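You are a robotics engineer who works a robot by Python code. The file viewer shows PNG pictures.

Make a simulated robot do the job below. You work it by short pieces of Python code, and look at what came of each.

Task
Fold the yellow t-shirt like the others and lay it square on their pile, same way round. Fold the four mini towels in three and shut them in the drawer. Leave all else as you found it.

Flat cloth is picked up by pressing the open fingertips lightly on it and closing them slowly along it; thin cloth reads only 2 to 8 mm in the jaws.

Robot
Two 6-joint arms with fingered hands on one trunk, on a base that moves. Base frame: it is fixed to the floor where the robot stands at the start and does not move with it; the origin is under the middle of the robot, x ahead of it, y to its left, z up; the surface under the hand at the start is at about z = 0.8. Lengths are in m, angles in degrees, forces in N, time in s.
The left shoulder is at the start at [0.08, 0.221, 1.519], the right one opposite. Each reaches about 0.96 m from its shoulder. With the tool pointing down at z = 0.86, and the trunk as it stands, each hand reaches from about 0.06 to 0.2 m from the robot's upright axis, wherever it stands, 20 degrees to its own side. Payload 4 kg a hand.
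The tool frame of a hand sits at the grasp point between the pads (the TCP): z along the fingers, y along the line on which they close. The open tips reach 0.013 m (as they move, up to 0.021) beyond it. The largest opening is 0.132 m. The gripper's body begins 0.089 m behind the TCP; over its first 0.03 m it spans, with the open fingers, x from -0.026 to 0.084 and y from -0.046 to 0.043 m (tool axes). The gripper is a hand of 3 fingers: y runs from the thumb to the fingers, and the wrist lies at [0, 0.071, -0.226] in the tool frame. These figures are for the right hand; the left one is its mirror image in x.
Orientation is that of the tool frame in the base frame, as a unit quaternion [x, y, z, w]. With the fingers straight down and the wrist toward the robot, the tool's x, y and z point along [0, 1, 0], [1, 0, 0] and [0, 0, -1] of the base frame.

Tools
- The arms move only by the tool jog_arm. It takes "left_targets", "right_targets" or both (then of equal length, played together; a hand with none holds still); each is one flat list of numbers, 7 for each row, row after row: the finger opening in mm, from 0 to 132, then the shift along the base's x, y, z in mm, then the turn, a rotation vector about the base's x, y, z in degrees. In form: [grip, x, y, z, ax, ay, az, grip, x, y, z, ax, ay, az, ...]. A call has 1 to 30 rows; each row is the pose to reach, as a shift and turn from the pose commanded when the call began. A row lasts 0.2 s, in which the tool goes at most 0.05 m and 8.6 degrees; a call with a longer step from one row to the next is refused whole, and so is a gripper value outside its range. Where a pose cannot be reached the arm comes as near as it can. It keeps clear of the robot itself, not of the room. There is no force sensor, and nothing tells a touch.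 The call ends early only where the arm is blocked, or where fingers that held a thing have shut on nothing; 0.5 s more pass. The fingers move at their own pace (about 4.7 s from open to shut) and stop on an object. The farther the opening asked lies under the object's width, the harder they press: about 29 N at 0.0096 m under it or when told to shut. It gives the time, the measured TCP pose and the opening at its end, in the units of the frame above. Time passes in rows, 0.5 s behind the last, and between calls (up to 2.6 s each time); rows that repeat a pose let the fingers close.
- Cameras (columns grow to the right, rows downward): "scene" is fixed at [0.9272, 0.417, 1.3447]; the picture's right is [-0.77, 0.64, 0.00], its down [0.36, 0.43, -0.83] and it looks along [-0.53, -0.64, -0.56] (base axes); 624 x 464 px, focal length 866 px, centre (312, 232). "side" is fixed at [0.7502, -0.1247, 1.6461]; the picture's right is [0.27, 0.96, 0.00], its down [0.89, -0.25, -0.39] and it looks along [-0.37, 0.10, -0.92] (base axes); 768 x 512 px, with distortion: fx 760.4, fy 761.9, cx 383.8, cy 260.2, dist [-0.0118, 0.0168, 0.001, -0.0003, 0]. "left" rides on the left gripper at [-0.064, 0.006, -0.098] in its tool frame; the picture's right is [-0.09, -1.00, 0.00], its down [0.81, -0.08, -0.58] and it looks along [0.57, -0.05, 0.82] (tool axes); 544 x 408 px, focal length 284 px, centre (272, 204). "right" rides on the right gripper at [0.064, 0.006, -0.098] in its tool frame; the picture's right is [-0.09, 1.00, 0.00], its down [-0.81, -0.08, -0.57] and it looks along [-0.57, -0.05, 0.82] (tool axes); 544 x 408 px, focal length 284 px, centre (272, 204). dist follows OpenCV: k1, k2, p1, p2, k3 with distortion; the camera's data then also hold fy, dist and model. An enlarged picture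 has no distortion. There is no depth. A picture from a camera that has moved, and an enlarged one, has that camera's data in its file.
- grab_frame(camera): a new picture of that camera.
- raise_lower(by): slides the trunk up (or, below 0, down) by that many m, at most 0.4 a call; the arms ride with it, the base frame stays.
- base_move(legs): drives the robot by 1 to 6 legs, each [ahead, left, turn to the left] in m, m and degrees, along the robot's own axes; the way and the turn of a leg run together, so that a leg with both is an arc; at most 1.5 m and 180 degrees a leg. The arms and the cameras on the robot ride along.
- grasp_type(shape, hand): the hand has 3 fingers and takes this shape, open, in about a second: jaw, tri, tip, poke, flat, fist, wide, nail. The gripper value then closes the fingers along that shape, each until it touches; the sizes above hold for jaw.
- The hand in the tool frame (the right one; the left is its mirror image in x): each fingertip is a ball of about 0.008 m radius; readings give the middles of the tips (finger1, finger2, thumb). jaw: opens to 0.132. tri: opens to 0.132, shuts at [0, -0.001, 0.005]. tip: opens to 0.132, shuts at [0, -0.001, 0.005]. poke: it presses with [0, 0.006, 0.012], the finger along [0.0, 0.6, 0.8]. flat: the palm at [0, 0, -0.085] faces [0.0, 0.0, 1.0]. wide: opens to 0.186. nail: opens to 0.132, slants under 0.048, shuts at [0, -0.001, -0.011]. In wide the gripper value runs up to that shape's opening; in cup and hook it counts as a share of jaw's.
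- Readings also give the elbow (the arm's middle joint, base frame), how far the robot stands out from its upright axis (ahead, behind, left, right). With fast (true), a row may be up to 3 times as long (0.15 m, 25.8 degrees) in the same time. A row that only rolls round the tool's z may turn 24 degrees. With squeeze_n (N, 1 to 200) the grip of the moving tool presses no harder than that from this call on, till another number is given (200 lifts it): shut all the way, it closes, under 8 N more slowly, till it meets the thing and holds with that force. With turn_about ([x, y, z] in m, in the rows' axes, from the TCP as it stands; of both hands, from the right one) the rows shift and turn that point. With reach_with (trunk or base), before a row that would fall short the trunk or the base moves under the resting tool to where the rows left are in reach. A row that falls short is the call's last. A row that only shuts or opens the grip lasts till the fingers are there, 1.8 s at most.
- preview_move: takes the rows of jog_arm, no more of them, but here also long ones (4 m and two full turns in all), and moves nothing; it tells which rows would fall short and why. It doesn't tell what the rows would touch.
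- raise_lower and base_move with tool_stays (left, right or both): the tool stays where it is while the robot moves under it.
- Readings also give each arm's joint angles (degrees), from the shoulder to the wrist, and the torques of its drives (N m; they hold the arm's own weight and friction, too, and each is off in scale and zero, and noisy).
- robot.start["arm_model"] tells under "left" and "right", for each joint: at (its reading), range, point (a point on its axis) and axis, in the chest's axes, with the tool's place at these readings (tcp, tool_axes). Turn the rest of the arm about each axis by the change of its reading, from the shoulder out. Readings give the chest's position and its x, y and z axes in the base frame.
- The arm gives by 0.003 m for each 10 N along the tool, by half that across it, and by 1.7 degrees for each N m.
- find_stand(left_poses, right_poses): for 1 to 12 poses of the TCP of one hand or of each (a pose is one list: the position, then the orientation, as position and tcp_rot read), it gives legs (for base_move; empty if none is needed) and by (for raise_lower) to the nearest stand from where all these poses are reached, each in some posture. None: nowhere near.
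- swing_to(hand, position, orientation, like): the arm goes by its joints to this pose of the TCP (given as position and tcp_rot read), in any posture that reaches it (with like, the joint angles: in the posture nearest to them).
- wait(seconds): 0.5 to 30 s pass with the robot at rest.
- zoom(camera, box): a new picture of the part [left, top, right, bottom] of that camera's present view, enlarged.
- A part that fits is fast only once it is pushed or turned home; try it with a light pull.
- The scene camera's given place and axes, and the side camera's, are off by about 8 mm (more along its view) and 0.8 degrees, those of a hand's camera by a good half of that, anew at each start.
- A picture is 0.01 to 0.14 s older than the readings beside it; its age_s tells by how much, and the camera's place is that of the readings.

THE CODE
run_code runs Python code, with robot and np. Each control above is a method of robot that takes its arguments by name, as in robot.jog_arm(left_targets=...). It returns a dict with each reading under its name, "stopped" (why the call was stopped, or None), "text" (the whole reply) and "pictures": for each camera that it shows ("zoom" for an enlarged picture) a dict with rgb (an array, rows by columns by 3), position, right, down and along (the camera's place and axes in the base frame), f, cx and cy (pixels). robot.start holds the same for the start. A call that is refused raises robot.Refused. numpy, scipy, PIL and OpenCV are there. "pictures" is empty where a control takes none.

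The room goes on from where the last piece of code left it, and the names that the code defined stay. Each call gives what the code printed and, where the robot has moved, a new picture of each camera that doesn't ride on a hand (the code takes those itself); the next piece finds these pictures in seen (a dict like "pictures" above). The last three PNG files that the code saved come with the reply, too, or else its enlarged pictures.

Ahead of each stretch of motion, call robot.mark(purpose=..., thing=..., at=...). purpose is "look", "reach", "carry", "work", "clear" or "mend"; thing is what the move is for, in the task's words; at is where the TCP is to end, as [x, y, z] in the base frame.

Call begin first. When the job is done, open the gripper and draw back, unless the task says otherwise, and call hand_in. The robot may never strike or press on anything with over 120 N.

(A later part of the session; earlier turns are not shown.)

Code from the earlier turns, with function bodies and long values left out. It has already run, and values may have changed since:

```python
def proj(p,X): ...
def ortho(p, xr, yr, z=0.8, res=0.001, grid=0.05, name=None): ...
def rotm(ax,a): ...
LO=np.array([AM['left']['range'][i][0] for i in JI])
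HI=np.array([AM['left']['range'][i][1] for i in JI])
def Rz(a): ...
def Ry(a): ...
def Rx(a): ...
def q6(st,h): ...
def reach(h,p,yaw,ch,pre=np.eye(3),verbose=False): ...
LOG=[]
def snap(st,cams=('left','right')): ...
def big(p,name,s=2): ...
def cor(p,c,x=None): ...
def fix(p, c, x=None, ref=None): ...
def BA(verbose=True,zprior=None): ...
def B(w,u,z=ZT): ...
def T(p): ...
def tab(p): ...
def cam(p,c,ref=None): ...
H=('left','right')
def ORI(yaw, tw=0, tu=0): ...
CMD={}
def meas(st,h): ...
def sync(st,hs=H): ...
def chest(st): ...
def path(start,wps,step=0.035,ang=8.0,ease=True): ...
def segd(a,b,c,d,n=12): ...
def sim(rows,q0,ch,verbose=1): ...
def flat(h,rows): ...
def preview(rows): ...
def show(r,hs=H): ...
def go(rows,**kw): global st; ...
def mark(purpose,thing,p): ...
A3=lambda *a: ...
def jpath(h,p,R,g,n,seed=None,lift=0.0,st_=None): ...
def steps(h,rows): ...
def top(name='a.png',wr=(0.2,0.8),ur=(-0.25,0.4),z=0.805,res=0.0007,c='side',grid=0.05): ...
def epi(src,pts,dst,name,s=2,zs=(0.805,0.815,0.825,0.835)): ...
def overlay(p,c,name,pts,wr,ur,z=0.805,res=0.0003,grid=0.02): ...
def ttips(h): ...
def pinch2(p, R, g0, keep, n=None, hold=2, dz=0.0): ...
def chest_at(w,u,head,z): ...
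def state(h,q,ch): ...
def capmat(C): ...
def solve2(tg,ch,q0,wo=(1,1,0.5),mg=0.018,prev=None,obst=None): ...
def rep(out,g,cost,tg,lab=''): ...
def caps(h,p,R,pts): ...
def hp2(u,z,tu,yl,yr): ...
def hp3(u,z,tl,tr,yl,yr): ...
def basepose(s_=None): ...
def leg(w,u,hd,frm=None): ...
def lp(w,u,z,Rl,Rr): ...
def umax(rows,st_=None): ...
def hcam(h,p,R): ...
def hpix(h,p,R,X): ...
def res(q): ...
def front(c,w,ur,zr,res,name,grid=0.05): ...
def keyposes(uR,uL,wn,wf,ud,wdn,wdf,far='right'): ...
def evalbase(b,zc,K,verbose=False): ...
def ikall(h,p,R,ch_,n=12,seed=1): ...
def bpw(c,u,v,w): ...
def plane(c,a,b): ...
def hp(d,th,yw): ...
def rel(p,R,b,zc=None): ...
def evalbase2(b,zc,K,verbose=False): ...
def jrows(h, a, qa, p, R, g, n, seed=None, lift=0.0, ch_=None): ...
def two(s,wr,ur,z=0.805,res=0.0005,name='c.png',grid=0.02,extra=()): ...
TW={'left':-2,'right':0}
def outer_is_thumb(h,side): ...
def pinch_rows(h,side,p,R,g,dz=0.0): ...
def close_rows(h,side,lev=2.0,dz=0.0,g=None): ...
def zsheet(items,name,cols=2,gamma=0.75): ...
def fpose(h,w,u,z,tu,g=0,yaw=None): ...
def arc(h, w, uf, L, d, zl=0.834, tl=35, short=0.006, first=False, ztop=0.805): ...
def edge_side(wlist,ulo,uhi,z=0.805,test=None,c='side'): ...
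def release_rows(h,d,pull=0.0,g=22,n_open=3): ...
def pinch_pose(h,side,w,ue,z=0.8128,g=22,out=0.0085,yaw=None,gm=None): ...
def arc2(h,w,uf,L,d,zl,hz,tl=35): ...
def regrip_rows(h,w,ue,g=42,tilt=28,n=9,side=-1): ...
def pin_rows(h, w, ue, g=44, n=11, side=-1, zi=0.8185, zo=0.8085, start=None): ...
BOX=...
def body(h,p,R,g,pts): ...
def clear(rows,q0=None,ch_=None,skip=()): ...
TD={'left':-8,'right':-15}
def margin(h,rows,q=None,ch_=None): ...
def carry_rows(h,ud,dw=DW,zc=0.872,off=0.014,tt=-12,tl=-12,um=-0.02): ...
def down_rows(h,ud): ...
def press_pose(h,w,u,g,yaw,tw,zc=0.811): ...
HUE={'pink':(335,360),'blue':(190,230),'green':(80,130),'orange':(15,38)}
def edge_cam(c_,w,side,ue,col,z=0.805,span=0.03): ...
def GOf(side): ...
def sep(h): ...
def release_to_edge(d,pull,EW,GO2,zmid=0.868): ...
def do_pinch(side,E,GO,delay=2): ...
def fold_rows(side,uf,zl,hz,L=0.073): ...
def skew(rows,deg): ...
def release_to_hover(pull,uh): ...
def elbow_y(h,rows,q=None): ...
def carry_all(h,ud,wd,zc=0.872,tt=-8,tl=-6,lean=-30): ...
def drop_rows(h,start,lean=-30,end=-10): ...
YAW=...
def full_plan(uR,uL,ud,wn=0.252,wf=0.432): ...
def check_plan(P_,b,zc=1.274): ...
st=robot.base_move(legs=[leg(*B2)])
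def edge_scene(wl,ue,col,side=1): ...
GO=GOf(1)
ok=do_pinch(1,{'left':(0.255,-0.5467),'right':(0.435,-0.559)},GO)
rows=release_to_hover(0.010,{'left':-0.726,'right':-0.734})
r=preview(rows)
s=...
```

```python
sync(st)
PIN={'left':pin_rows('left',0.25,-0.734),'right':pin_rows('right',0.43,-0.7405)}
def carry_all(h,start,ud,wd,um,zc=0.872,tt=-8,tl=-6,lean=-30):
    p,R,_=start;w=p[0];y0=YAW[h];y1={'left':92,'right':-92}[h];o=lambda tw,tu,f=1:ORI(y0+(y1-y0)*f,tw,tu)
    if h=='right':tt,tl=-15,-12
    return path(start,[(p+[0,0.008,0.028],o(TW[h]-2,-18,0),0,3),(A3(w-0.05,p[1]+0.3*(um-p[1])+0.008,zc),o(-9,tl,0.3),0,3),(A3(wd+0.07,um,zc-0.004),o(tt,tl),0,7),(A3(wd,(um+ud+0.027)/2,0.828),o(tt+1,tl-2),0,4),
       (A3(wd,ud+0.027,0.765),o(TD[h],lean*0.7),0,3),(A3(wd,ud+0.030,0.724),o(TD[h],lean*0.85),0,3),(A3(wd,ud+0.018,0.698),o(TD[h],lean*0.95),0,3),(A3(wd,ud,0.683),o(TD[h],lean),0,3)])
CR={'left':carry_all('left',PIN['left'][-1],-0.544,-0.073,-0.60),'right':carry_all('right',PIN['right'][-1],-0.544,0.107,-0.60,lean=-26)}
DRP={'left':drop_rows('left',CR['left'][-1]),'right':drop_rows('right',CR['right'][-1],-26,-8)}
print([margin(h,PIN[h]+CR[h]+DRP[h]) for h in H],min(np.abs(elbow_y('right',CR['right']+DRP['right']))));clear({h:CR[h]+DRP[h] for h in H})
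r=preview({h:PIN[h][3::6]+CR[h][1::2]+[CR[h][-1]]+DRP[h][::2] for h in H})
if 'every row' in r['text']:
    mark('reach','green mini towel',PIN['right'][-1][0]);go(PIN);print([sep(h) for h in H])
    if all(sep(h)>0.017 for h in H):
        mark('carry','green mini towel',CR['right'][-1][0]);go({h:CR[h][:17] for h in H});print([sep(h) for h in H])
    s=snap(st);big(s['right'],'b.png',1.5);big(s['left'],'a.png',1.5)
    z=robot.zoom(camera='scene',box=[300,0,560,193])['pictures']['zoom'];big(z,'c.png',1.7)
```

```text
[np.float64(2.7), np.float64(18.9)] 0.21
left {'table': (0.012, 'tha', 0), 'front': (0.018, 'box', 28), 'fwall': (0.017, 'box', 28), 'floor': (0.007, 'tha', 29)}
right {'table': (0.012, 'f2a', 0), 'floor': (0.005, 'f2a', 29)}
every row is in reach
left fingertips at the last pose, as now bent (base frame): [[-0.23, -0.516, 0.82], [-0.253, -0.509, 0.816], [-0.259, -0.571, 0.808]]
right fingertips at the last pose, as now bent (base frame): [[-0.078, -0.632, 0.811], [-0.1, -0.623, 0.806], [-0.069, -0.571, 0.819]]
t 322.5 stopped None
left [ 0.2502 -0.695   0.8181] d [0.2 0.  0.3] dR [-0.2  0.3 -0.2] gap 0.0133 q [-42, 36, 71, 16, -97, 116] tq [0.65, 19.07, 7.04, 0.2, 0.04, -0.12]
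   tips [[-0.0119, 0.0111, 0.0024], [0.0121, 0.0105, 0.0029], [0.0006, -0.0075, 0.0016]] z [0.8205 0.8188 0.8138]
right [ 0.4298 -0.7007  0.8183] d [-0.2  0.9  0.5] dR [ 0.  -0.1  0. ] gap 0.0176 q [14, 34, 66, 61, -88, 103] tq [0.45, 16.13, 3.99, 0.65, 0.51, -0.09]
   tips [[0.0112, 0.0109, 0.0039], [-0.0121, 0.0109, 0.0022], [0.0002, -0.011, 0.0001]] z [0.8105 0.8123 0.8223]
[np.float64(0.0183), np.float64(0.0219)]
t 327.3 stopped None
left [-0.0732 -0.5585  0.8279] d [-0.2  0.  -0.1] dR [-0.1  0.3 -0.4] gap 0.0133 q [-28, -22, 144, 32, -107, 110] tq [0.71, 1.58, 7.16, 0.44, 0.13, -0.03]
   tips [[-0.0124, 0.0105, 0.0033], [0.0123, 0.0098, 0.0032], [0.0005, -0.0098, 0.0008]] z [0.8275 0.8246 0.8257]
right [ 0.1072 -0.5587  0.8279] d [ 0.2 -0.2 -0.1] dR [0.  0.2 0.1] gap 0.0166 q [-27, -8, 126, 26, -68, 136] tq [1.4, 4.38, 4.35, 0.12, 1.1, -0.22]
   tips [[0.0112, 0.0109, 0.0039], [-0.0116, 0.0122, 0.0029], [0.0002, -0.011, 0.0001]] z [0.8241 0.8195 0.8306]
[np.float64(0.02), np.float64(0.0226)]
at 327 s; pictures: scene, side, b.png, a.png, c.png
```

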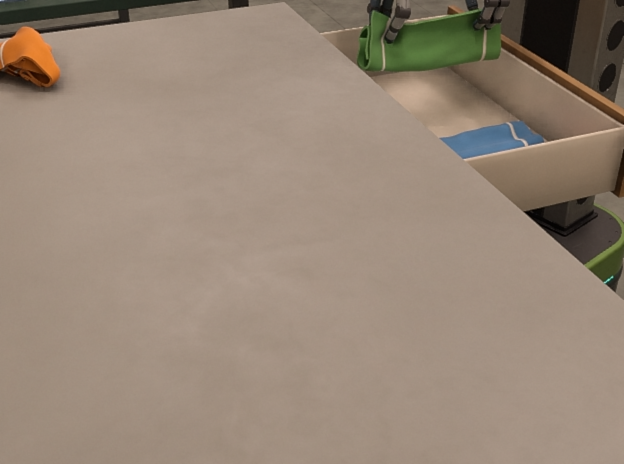

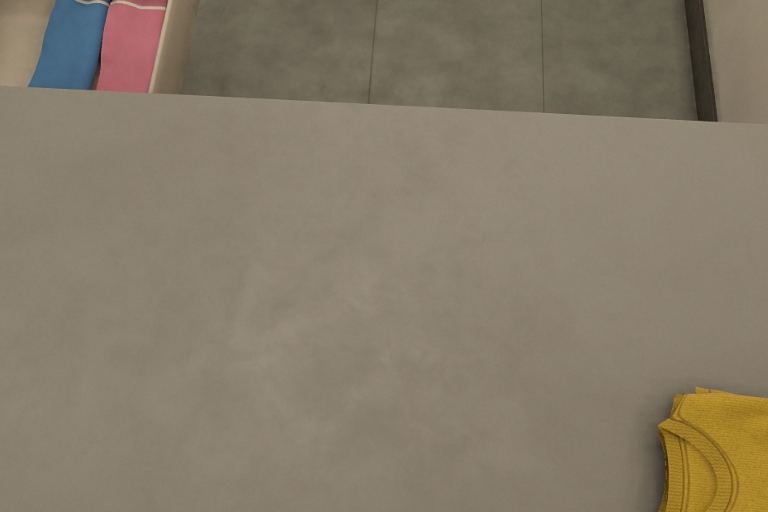

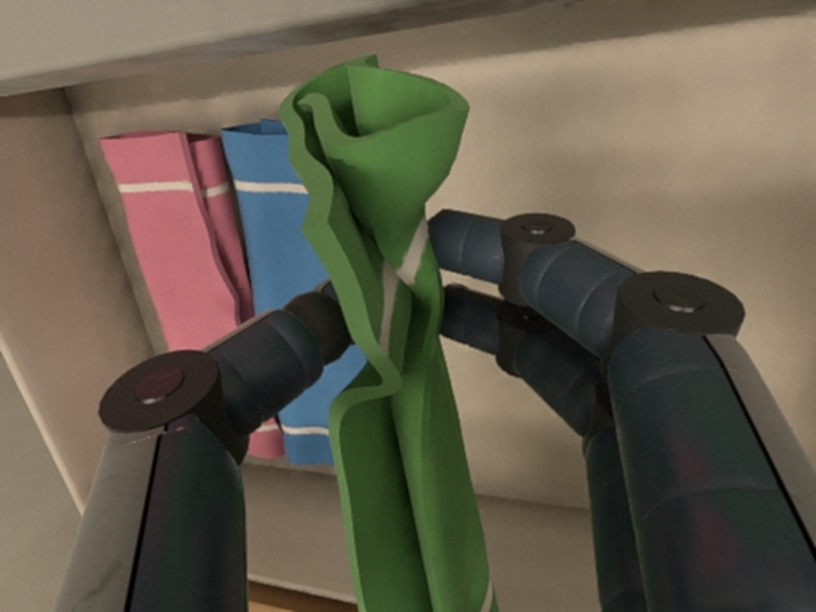

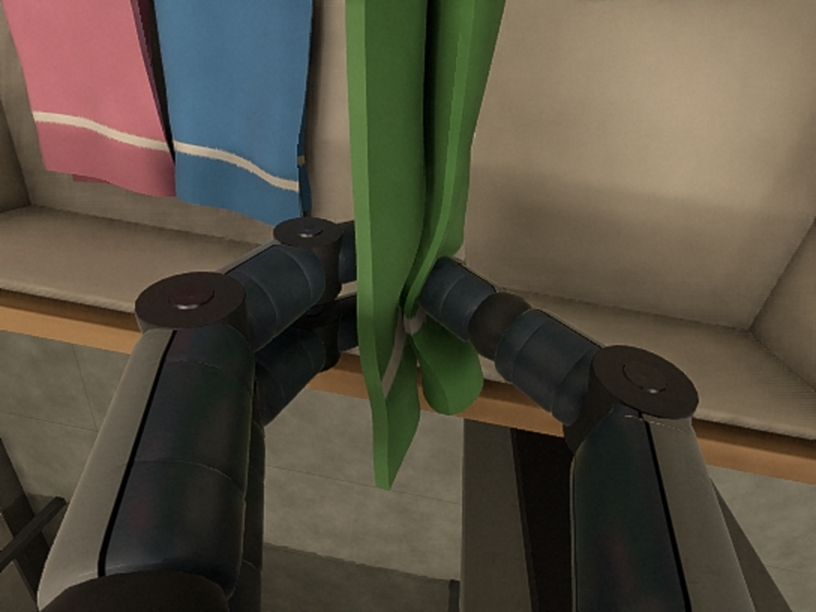

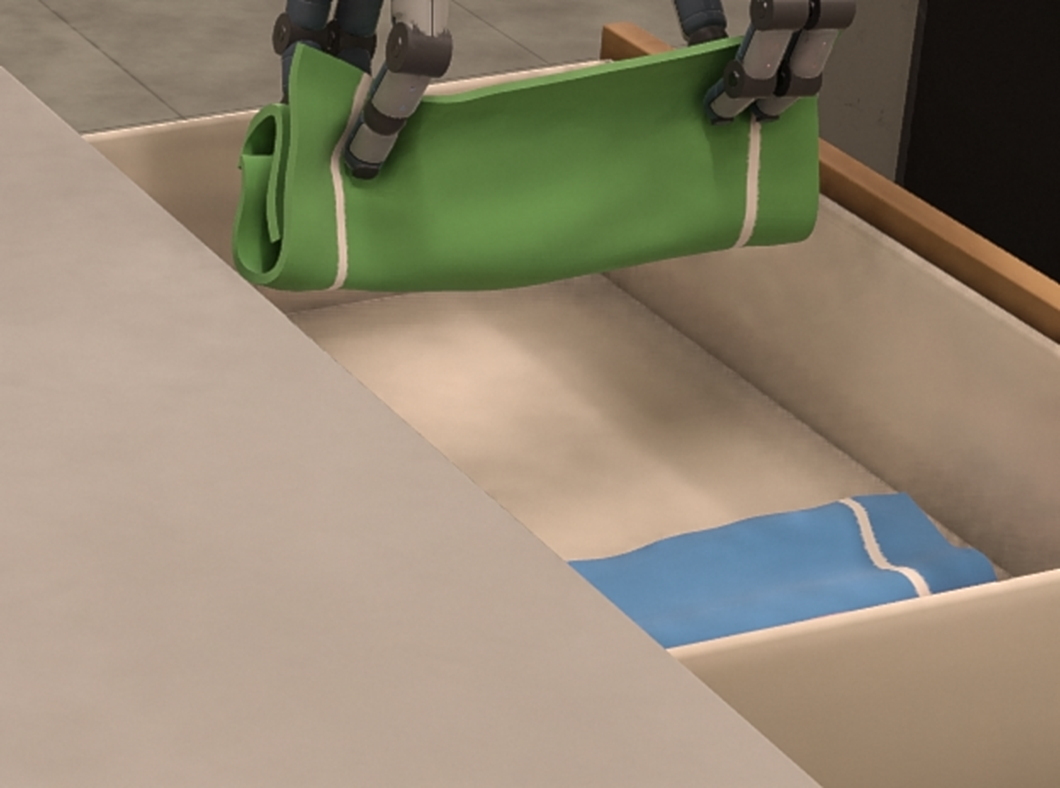

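```python
import inspect
for h in H:
    print(h, len(CR[h]), [ (np.round(r[0],3).tolist(), r[2]) for r in CR[h][17:]])
go({h:CR[h][17:] for h in H})
print([sep(h) for h in H])
s=snap(st)
two(s,(-0.17,0.2),(-0.64,-0.36),z=0.668)
```

```text
left 29 [([-0.073, -0.543, 0.809], np.float64(0.0)), ([-0.073, -0.526, 0.786], np.float64(0.0)), ([-0.073, -0.517, 0.765], np.float64(0.0)), ([-0.073, -0.515, 0.749], np.float64(0.0)), ([-0.073, -0.514, 0.736], np.float64(0.0)), ([-0.073, -0.514, 0.724], np.float64(0.0)), ([-0.073, -0.516, 0.714], np.float64(0.0)), ([-0.073, -0.521, 0.705], np.float64(0.0)), ([-0.073, -0.526, 0.698], np.float64(0.0)), ([-0.073, -0.531, 0.692], np.float64(0.0)), ([-0.073, -0.537, 0.687], np.float64(0.0)), ([-0.073, -0.544, 0.683], np.float64(0.0))]
right 29 [([0.107, -0.543, 0.809], np.float64(0.0)), ([0.107, -0.526, 0.786], np.float64(0.0)), ([0.107, -0.517, 0.765], np.float64(0.0)), ([0.107, -0.515, 0.749], np.float64(0.0)), ([0.107, -0.514, 0.736], np.float64(0.0)), ([0.107, -0.514, 0.724], np.float64(0.0)), ([0.107, -0.516, 0.714], np.float64(0.0)), ([0.107, -0.521, 0.705], np.float64(0.0)), ([0.107, -0.526, 0.698], np.float64(0.0)), ([0.107, -0.531, 0.692], np.float64(0.0)), ([0.107, -0.537, 0.687], np.float64(0.0)), ([0.107, -0.544, 0.683], np.float64(0.0))]
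t 330.2 stopped None
left [-0.073  -0.5442  0.6826] d [-0.  -0.2 -0.4] dR [-0.   0.3 -0.4] gap 0.013 q [-47, -24, 120, 5, -84, 116] tq [-0.14, 1.56, 7.79, 0.01, -0.03, 0.0]
   tips [[-0.0121, 0.0111, 0.0041], [0.0121, 0.0103, 0.003], [-0.0001, -0.0078, -0.0003]] z [0.6863 0.6834 0.679 ]
right [ 0.1069 -0.544   0.6829] d [-0.1  0.  -0.1] dR [ 0.1  0.  -0.1] gap 0.0162 q [-24, -14, 101, 57, -39, 100] tq [1.51, 3.05, 4.44, 0.42, 0.94, -0.18]
   tips [[0.0125, 0.0097, 0.0036], [-0.0116, 0.0093, 0.0027], [0.0002, -0.011, 0.0001]] z [0.6784 0.6737 0.6877]
[np.float64(0.0185), np.float64(0.0205)]
at 330 s; pictures: scene, side, c.png
```

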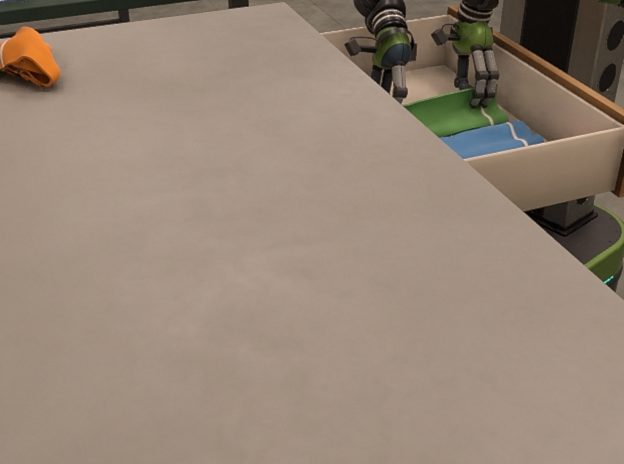

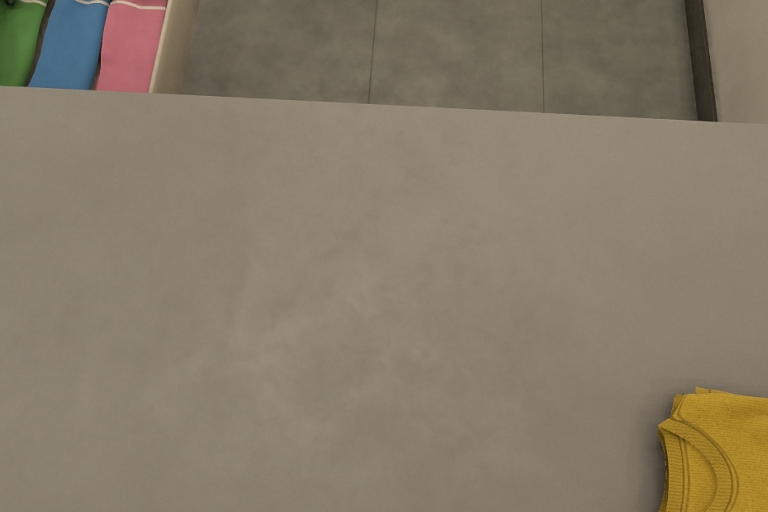

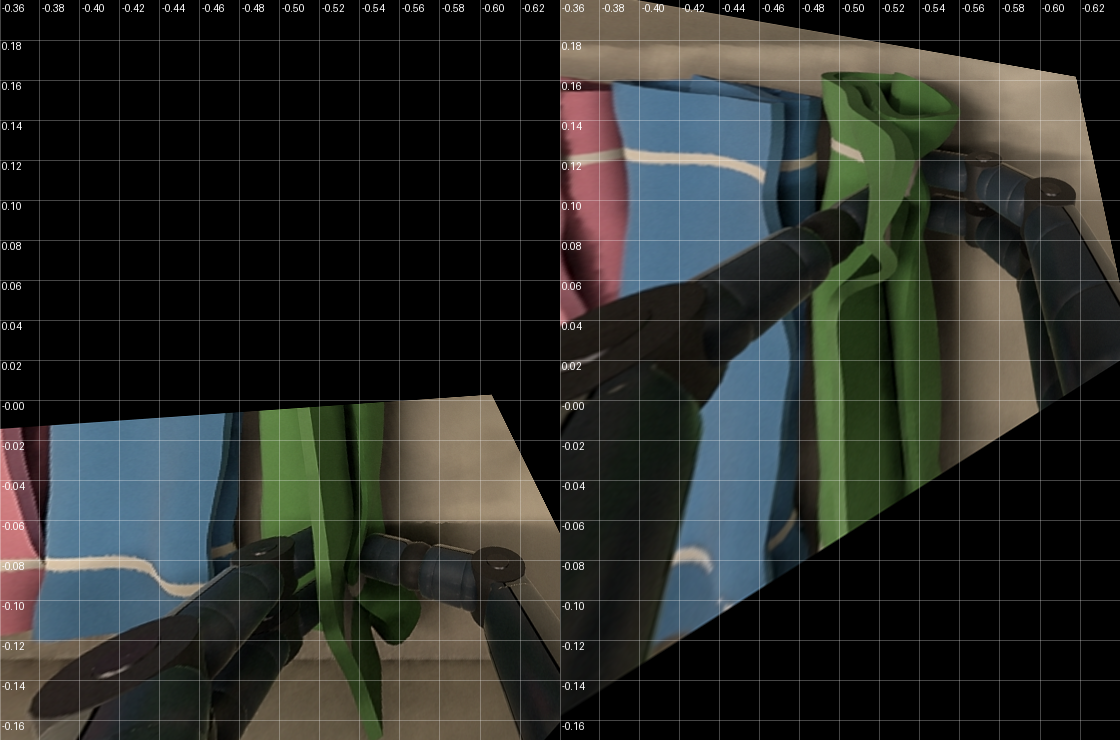

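```python
big(s['left'],'l.png',2);big(s['right'],'r.png',2)
for h in H: print(h,[(np.round(r[0],3).tolist(),round(float(r[2]))) for r in DRP[h]])
```

```text
left [([-0.073, -0.548, 0.684], 32), ([-0.073, -0.552, 0.685], 32), ([-0.073, -0.556, 0.685], 32), ([-0.073, -0.56, 0.686], 32), ([-0.073, -0.569, 0.688], 33), ([-0.073, -0.578, 0.693], 33), ([-0.073, -0.584, 0.699], 34), ([-0.073, -0.589, 0.709], 35), ([-0.073, -0.594, 0.725], 35), ([-0.073, -0.596, 0.743], 36), ([-0.072, -0.596, 0.764], 36), ([-0.068, -0.595, 0.789], 36), ([-0.063, -0.594, 0.818], 36)]
right [([0.107, -0.548, 0.684], 32), ([0.107, -0.552, 0.685], 32), ([0.107, -0.556, 0.685], 32), ([0.107, -0.56, 0.686], 32), ([0.107, -0.569, 0.688], 33), ([0.107, -0.578, 0.693], 33), ([0.107, -0.584, 0.699], 34), ([0.107, -0.589, 0.709], 35), ([0.107, -0.594, 0.725], 35), ([0.107, -0.596, 0.743], 36), ([0.108, -0.596, 0.764], 36), ([0.112, -0.595, 0.789], 36), ([0.117, -0.594, 0.818], 36)]
at 330 s; pictures: l.png, r.png
```

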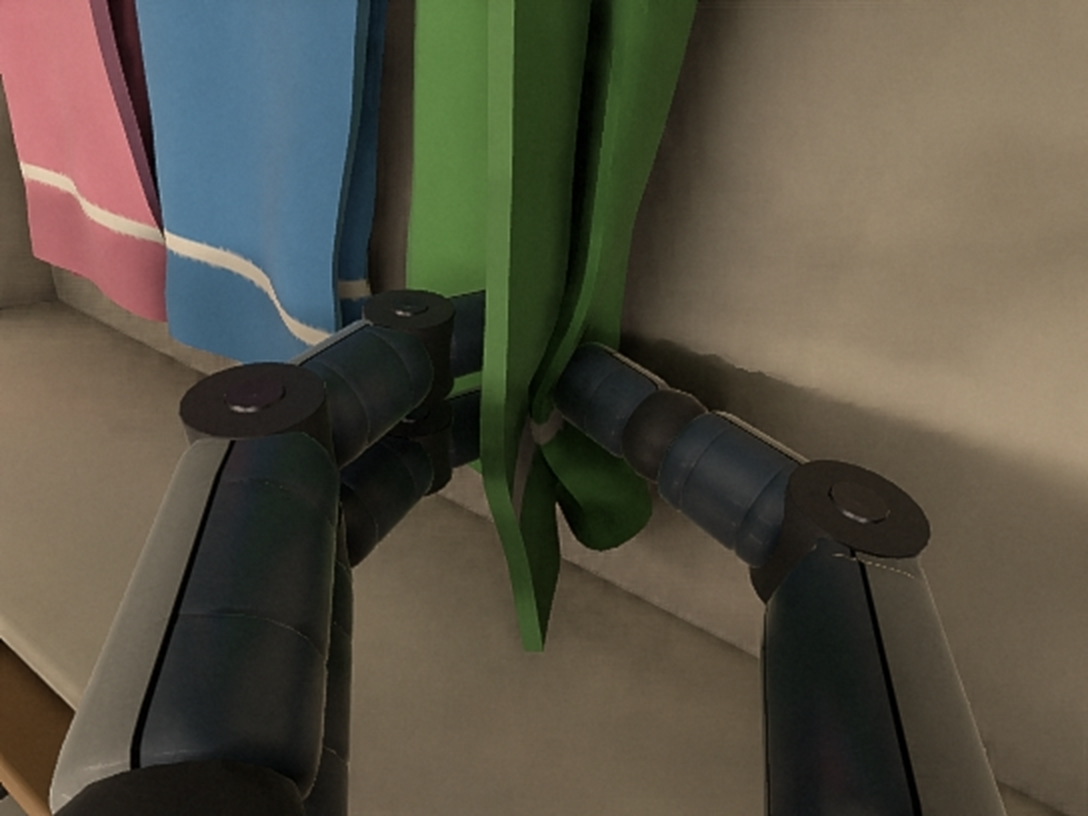

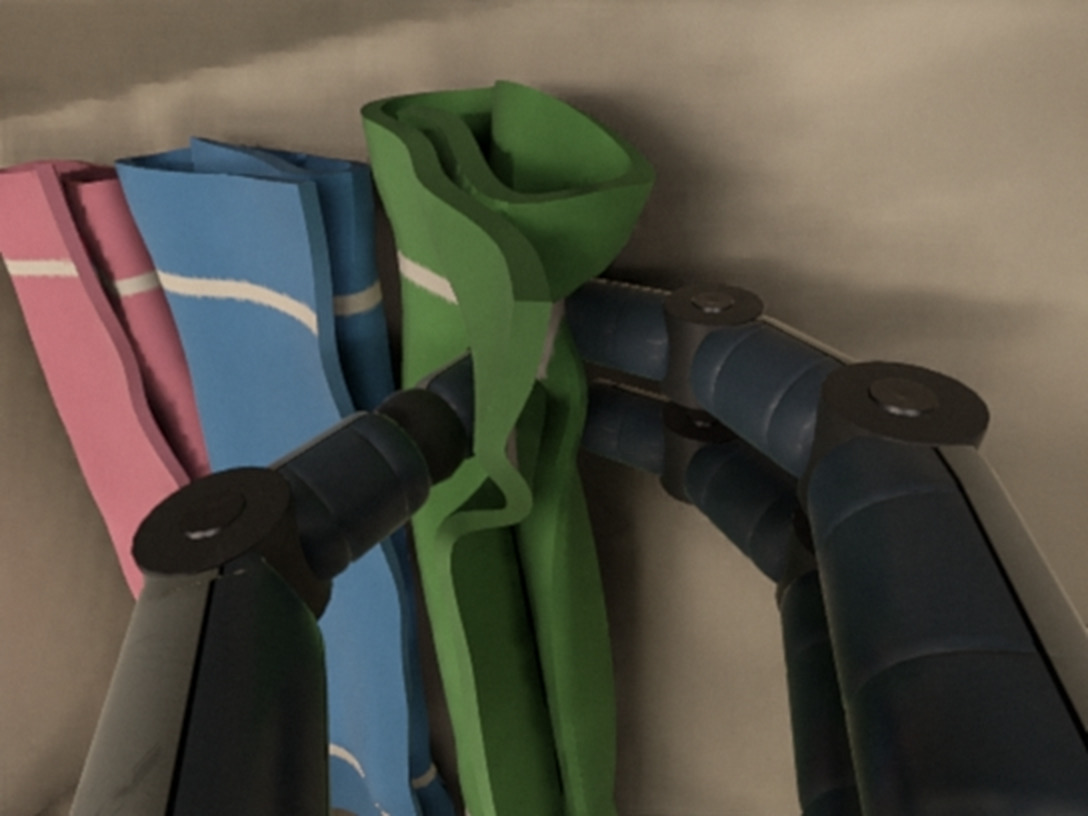

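```python
mark('clear','green mini towel',DRP['right'][-1][0])
go(DRP)
s=snap(st)
two(s,(-0.17,0.2),(-0.66,-0.36),z=0.668)
big(s['left'],'l.png',2);big(s['right'],'r.png',2)
```

```text
t 333.4 stopped None
left [-0.063  -0.594   0.8181] d [-0.  -0.   0.1] dR [-0.2 -0.1 -0.5] gap 0.0353 q [-39, -20, 141, 26, -101, 117] tq [0.78, 2.88, 7.69, 0.17, 0.37, -0.1]
   tips [[-0.0113, 0.0262, 0.0049], [0.0122, 0.0249, 0.0049], [-0.0001, -0.027, 0.0042]] z [0.8193 0.8156 0.8096]
right [ 0.1172 -0.5938  0.8184] d [0.2 0.2 0.4] dR [-0.   0.2  0.1] gap 0.0349 q [-25, -9, 127, 24, -73, 134] tq [0.04, 4.17, 4.09, 0.18, 0.64, -0.07]
   tips [[0.0116, 0.0257, 0.0057], [-0.0123, 0.0263, 0.0044], [0.0004, -0.0267, 0.004]] z [0.8121 0.8073 0.8186]
at 333 s; pictures: scene, side, c.png, l.png, r.png
```

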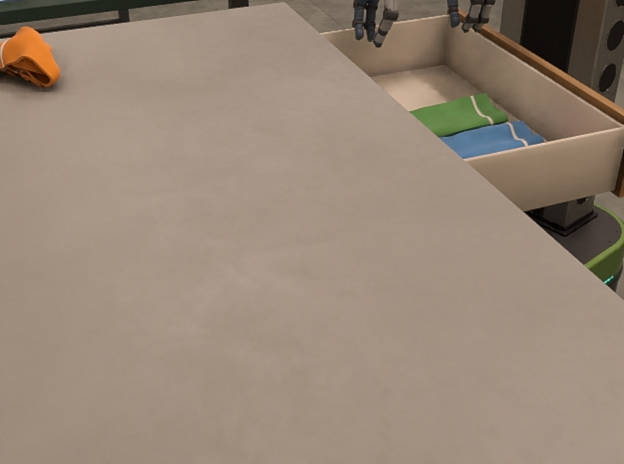

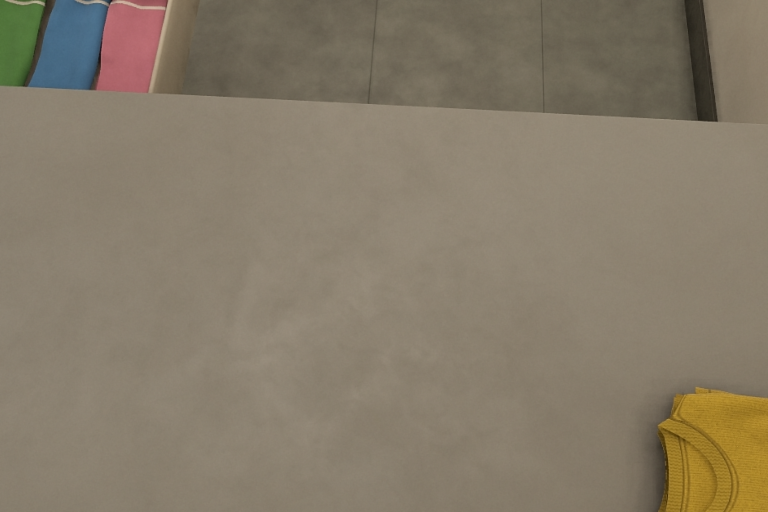

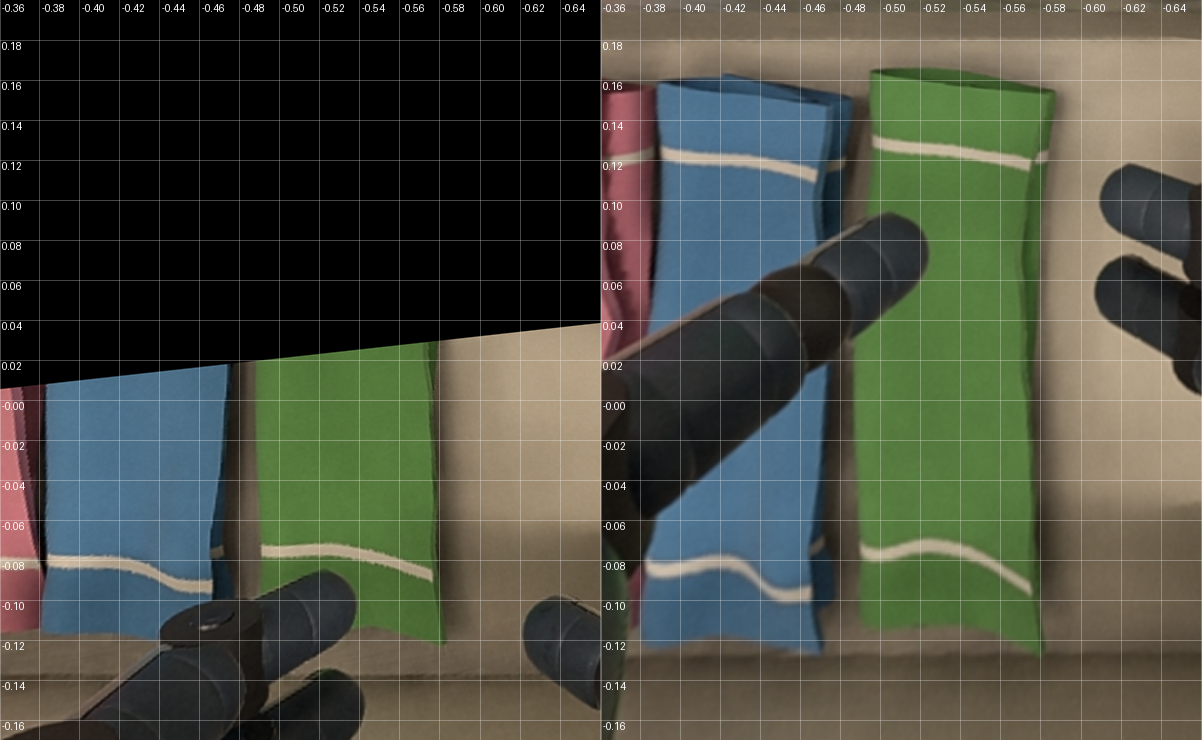

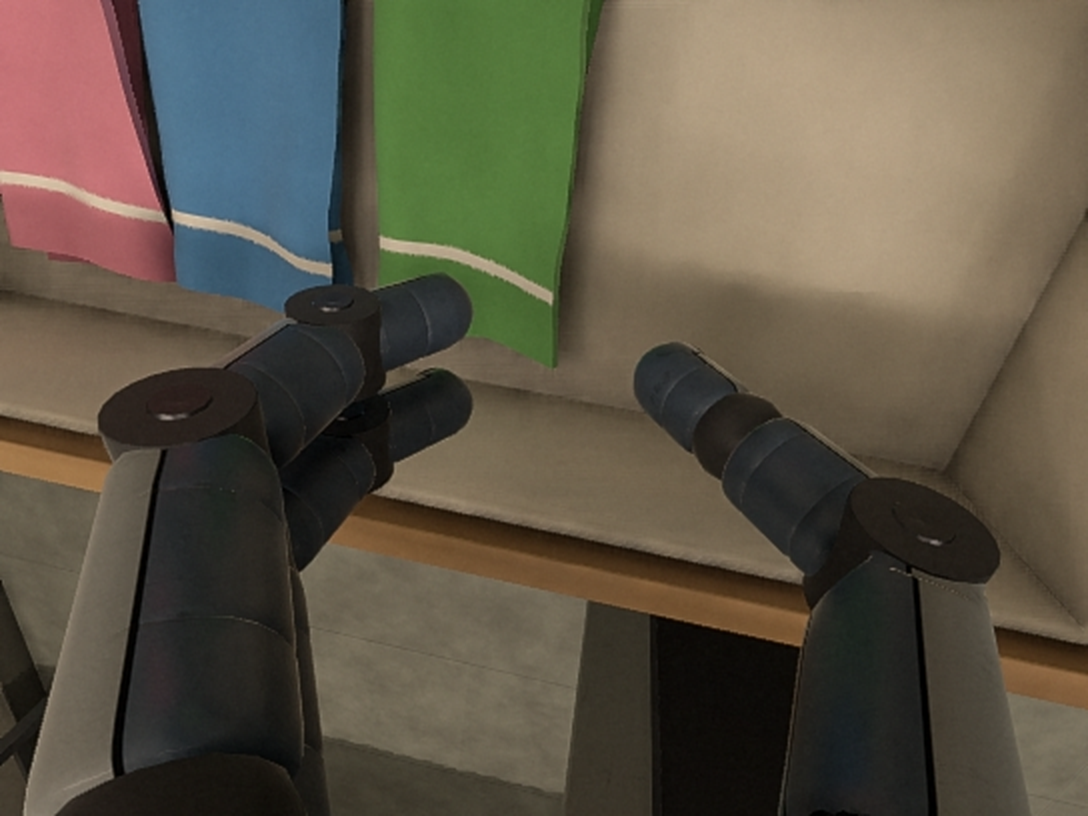

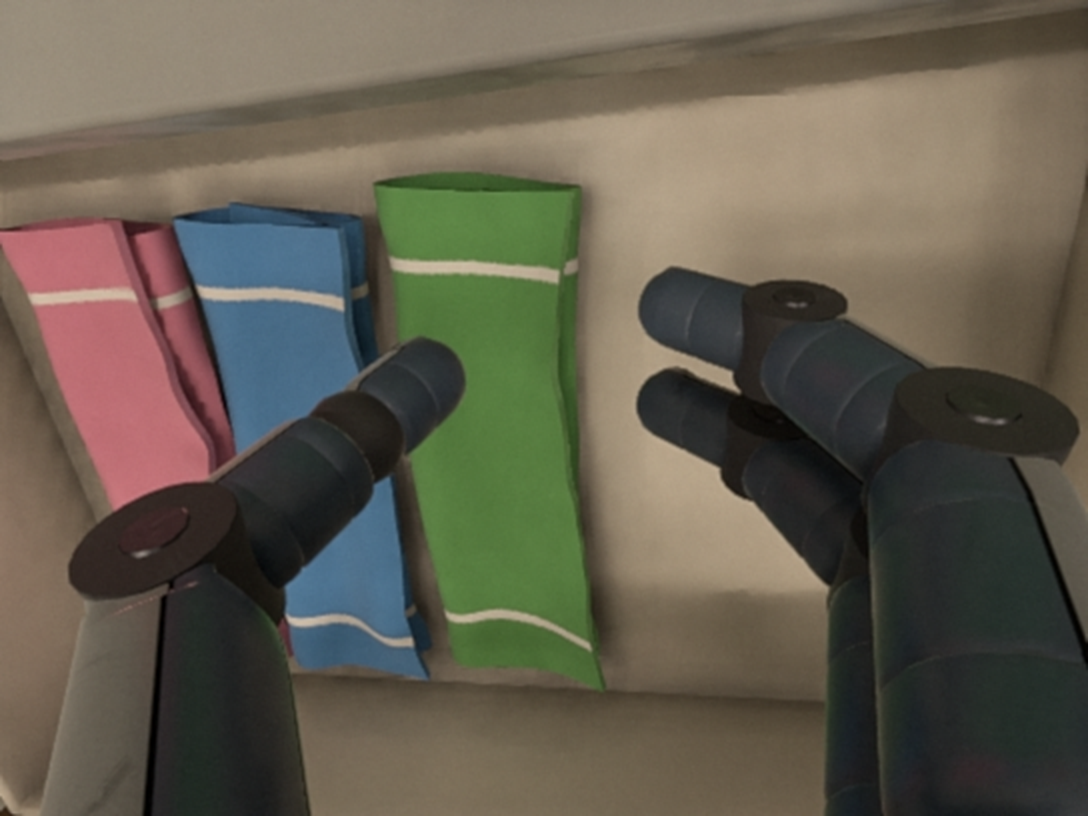

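```python
z=robot.zoom(camera='scene',box=[0,10,104,114])['pictures']['zoom']
print(z['rgb'].shape)
big(z,'z.png',1.6)
print(len(LOG))
# which logged pictures show orange
import cv2
print(HUE)
res=[]
for i,L in enumerate(LOG):
    for c in L:
        if c=='st':continue
        rgb=L[c]['rgb'];hsv=cv2.cvtColor(rgb,cv2.COLOR_RGB2HSV)
        try:
            C_=cam(L[c],c)
            px=proj(C_,A3(0.69,-0.69,0.82))
        except Exception as e:
            continue
        px=np.array(px).ravel()
        d=(A3(0.69,-0.69,0.82)-np.array(C_['position']))@np.array(C_['along'])
        if d>0 and 0<px[0]<rgb.shape[1] and 0<px[1]<rgb.shape[0]: res.append((i,c,px.round().tolist(),round(d,2),np.round(C_['position'],2).tolist()))
for r in res:print(r)
```

```text
(464, 624, 3)
88
{'pink': (335, 360), 'blue': (190, 230), 'green': (80, 130), 'orange': (15, 38)}
(0, 'scene', [22.0, 61.0], np.float64(1.38), [0.74, 0.69, 1.35])
(1, 'right', [379.0, 388.0], np.float64(0.39), [0.58, -0.25, 0.99])
(1, 'scene', [22.0, 61.0], np.float64(1.38), [0.74, 0.69, 1.35])
(2, 'scene', [22.0, 61.0], np.float64(1.38), [0.74, 0.69, 1.35])
(19, 'left', [503.0, 400.0], np.float64(0.67), [0.42, 0.24, 0.98])
(35, 'scene', [22.0, 61.0], np.float64(1.38), [0.74, 0.69, 1.35])
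(39, 'left', [264.0, 283.0], np.float64(1.41), [-0.11, 0.53, 0.95])
(40, 'right', [427.0, 123.0], np.float64(0.67), [-0.06, -0.43, 0.78])
(41, 'right', [463.0, 132.0], np.float64(0.54), [0.07, -0.46, 0.72])
(42, 'right', [455.0, 96.0], np.float64(0.72), [-0.18, -0.46, 0.72])
(43, 'right', [454.0, 90.0], np.float64(0.76), [-0.23, -0.46, 0.72])
at 333 s; pictures: z.png
```

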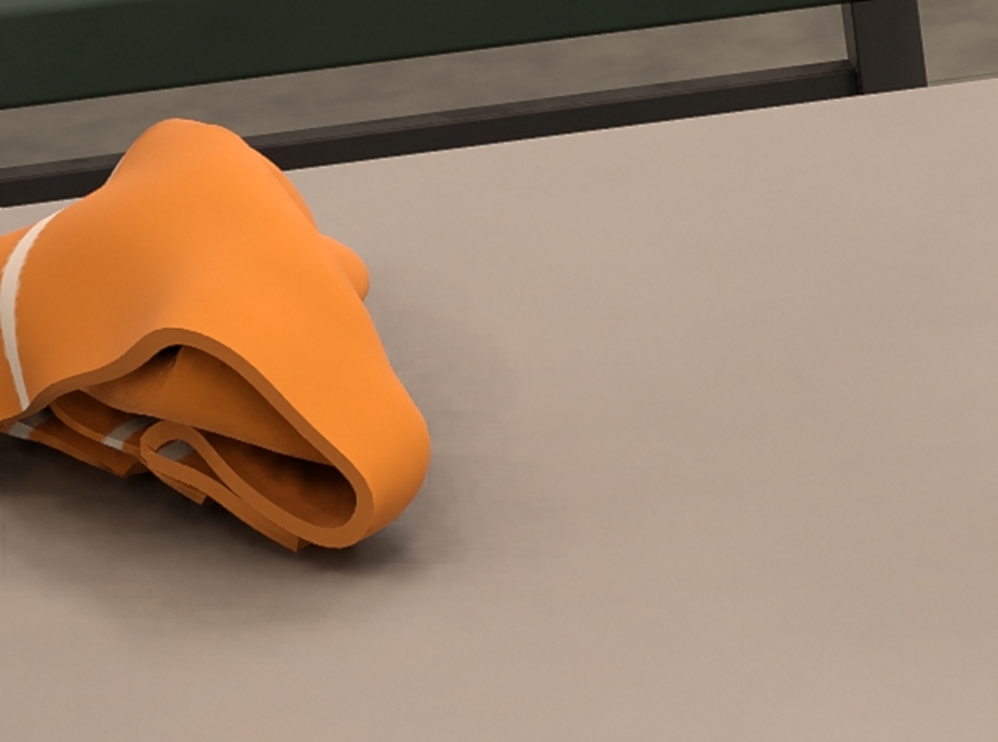

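```python
big(LOG[1]['right'],'r.png',2)
im=ortho(cam(LOG[1]['right'],'right'),(0.55,0.88),(-0.87,-0.5),z=0.82,res=0.0005,grid=0.02);im.save('c.png')
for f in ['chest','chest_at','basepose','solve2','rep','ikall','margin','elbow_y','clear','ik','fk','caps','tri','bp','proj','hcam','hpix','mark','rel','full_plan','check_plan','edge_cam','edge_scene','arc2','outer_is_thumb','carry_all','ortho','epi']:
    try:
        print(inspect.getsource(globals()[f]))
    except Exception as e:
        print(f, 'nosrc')
print(LO,HI,TW,TD,YAW,BOX)
```

```text
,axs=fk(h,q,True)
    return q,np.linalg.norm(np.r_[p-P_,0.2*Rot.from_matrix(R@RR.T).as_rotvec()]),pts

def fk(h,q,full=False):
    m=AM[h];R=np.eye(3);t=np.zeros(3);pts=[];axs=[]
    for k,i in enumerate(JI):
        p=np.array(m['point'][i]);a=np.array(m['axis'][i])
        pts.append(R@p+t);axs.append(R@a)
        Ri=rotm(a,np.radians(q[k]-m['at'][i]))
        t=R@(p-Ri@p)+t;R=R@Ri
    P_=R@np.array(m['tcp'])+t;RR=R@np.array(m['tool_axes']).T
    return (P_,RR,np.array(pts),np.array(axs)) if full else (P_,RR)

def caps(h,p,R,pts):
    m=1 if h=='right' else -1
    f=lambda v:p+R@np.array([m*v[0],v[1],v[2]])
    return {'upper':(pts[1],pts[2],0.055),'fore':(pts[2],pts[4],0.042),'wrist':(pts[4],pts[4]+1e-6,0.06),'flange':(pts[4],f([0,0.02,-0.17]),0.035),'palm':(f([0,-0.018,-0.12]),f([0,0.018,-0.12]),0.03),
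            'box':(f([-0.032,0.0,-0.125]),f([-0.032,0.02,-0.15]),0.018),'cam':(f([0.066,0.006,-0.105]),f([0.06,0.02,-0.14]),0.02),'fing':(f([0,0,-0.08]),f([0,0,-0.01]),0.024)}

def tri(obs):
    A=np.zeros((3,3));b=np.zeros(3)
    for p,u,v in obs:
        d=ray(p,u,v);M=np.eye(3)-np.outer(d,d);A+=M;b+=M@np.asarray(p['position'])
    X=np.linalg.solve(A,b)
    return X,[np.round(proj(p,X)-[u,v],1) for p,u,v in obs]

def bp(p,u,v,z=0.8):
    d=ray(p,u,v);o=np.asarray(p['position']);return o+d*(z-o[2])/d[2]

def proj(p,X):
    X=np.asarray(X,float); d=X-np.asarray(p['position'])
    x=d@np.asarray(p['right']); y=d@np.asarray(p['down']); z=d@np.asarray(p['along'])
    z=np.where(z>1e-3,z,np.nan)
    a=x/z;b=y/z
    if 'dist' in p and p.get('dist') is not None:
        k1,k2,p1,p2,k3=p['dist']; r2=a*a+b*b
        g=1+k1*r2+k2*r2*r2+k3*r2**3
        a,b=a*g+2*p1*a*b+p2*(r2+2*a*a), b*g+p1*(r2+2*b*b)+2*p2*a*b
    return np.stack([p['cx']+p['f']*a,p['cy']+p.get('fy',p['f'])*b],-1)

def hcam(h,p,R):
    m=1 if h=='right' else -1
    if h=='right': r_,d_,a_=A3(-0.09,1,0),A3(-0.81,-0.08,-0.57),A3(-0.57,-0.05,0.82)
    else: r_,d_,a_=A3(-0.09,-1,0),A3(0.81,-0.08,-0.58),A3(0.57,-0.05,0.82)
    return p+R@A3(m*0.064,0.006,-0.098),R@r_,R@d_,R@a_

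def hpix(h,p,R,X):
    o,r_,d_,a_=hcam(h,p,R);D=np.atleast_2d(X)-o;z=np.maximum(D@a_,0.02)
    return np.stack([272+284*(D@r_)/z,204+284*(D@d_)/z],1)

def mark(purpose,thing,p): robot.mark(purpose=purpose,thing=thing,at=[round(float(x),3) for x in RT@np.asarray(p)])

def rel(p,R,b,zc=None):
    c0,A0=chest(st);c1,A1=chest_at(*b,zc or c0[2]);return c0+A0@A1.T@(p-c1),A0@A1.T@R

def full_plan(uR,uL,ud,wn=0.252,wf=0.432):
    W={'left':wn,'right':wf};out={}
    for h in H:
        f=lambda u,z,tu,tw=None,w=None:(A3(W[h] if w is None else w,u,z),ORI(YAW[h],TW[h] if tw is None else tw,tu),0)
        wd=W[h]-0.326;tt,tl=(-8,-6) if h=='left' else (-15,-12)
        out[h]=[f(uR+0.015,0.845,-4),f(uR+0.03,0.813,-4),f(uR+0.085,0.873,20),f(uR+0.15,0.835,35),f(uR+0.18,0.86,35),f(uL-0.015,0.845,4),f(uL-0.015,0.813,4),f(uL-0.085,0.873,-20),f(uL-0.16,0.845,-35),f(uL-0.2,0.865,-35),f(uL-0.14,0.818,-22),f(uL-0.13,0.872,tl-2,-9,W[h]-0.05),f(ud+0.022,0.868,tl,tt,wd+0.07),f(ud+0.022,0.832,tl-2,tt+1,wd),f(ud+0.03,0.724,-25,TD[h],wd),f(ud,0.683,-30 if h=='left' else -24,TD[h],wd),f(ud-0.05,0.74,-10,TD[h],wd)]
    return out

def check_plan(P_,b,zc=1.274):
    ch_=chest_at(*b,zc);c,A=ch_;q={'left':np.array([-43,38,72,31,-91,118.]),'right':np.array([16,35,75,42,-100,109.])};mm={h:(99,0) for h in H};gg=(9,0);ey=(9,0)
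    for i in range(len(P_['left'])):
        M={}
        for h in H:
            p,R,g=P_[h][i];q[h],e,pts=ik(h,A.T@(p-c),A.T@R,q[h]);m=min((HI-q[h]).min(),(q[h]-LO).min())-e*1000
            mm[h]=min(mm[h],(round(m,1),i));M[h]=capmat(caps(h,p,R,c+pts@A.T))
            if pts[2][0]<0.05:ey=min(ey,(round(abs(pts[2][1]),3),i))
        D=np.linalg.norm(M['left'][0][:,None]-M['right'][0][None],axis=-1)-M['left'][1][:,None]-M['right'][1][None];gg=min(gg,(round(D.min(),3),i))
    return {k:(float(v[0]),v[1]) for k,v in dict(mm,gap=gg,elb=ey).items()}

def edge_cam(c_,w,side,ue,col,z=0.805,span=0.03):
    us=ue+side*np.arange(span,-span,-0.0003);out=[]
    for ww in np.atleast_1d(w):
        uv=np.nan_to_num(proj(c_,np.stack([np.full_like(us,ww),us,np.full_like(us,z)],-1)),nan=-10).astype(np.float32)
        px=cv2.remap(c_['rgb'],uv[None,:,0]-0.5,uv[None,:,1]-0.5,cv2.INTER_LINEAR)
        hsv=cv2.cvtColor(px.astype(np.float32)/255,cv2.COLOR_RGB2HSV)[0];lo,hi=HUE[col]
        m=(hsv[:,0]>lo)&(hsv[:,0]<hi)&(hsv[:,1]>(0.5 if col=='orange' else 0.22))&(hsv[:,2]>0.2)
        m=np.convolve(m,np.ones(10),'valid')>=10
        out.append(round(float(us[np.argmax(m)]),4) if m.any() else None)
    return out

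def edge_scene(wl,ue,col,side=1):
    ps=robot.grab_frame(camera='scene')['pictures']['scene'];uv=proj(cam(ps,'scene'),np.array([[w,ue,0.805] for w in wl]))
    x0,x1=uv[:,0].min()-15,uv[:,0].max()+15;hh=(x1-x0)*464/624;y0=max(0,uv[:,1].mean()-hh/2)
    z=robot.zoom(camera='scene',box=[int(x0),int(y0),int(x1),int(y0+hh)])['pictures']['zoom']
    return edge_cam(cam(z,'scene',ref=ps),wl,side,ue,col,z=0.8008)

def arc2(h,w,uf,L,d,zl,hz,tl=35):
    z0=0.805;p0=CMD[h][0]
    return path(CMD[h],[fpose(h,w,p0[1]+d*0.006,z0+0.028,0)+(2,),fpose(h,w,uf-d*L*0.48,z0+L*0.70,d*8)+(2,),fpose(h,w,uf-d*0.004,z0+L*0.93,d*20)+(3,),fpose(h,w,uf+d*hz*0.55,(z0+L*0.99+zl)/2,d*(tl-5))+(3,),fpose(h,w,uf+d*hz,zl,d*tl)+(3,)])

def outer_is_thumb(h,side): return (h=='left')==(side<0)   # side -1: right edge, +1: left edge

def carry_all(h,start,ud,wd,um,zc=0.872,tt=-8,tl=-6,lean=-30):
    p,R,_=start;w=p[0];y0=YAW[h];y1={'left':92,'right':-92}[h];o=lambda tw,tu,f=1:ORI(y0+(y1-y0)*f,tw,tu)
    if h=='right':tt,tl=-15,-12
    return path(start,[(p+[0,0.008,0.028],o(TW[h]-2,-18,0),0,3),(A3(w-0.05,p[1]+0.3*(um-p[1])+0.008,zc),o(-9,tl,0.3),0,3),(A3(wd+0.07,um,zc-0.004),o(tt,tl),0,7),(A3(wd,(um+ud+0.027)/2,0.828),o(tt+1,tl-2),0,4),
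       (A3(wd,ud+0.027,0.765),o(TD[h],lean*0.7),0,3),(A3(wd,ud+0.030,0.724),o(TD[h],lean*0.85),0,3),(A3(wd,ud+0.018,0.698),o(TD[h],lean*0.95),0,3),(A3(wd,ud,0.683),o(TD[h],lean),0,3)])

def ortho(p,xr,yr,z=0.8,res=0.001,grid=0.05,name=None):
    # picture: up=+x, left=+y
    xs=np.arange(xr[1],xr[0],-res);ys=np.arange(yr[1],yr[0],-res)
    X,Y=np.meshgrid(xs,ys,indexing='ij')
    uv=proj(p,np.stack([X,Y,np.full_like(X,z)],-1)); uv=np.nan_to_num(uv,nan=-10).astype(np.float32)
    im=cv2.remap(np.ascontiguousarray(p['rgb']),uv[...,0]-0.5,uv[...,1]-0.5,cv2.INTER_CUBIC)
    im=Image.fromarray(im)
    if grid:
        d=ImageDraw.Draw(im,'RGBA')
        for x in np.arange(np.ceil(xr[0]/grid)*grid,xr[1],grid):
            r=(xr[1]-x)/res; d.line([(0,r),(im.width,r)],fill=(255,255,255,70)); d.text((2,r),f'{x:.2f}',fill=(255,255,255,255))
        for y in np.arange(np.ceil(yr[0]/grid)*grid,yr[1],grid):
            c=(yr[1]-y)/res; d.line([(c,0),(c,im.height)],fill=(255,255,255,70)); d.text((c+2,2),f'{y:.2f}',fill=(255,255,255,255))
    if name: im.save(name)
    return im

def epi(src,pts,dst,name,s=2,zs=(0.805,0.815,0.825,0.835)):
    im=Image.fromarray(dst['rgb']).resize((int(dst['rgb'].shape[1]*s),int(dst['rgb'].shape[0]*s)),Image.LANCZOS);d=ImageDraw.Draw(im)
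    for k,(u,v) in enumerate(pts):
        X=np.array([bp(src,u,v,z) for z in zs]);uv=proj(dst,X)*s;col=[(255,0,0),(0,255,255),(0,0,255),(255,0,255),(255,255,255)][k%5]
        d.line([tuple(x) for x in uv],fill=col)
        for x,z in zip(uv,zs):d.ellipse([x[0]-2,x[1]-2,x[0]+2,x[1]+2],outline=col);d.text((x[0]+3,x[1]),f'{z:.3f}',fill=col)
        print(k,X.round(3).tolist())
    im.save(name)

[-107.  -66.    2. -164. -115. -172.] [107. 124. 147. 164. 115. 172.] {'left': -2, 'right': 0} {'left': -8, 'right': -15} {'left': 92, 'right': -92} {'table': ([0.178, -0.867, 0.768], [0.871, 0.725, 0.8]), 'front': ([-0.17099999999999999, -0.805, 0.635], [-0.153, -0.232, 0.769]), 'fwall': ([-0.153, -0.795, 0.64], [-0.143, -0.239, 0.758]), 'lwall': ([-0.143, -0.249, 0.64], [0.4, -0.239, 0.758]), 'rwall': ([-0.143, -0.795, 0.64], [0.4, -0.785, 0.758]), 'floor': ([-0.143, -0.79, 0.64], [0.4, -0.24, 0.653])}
at 333 s; pictures: r.png, c.png
```

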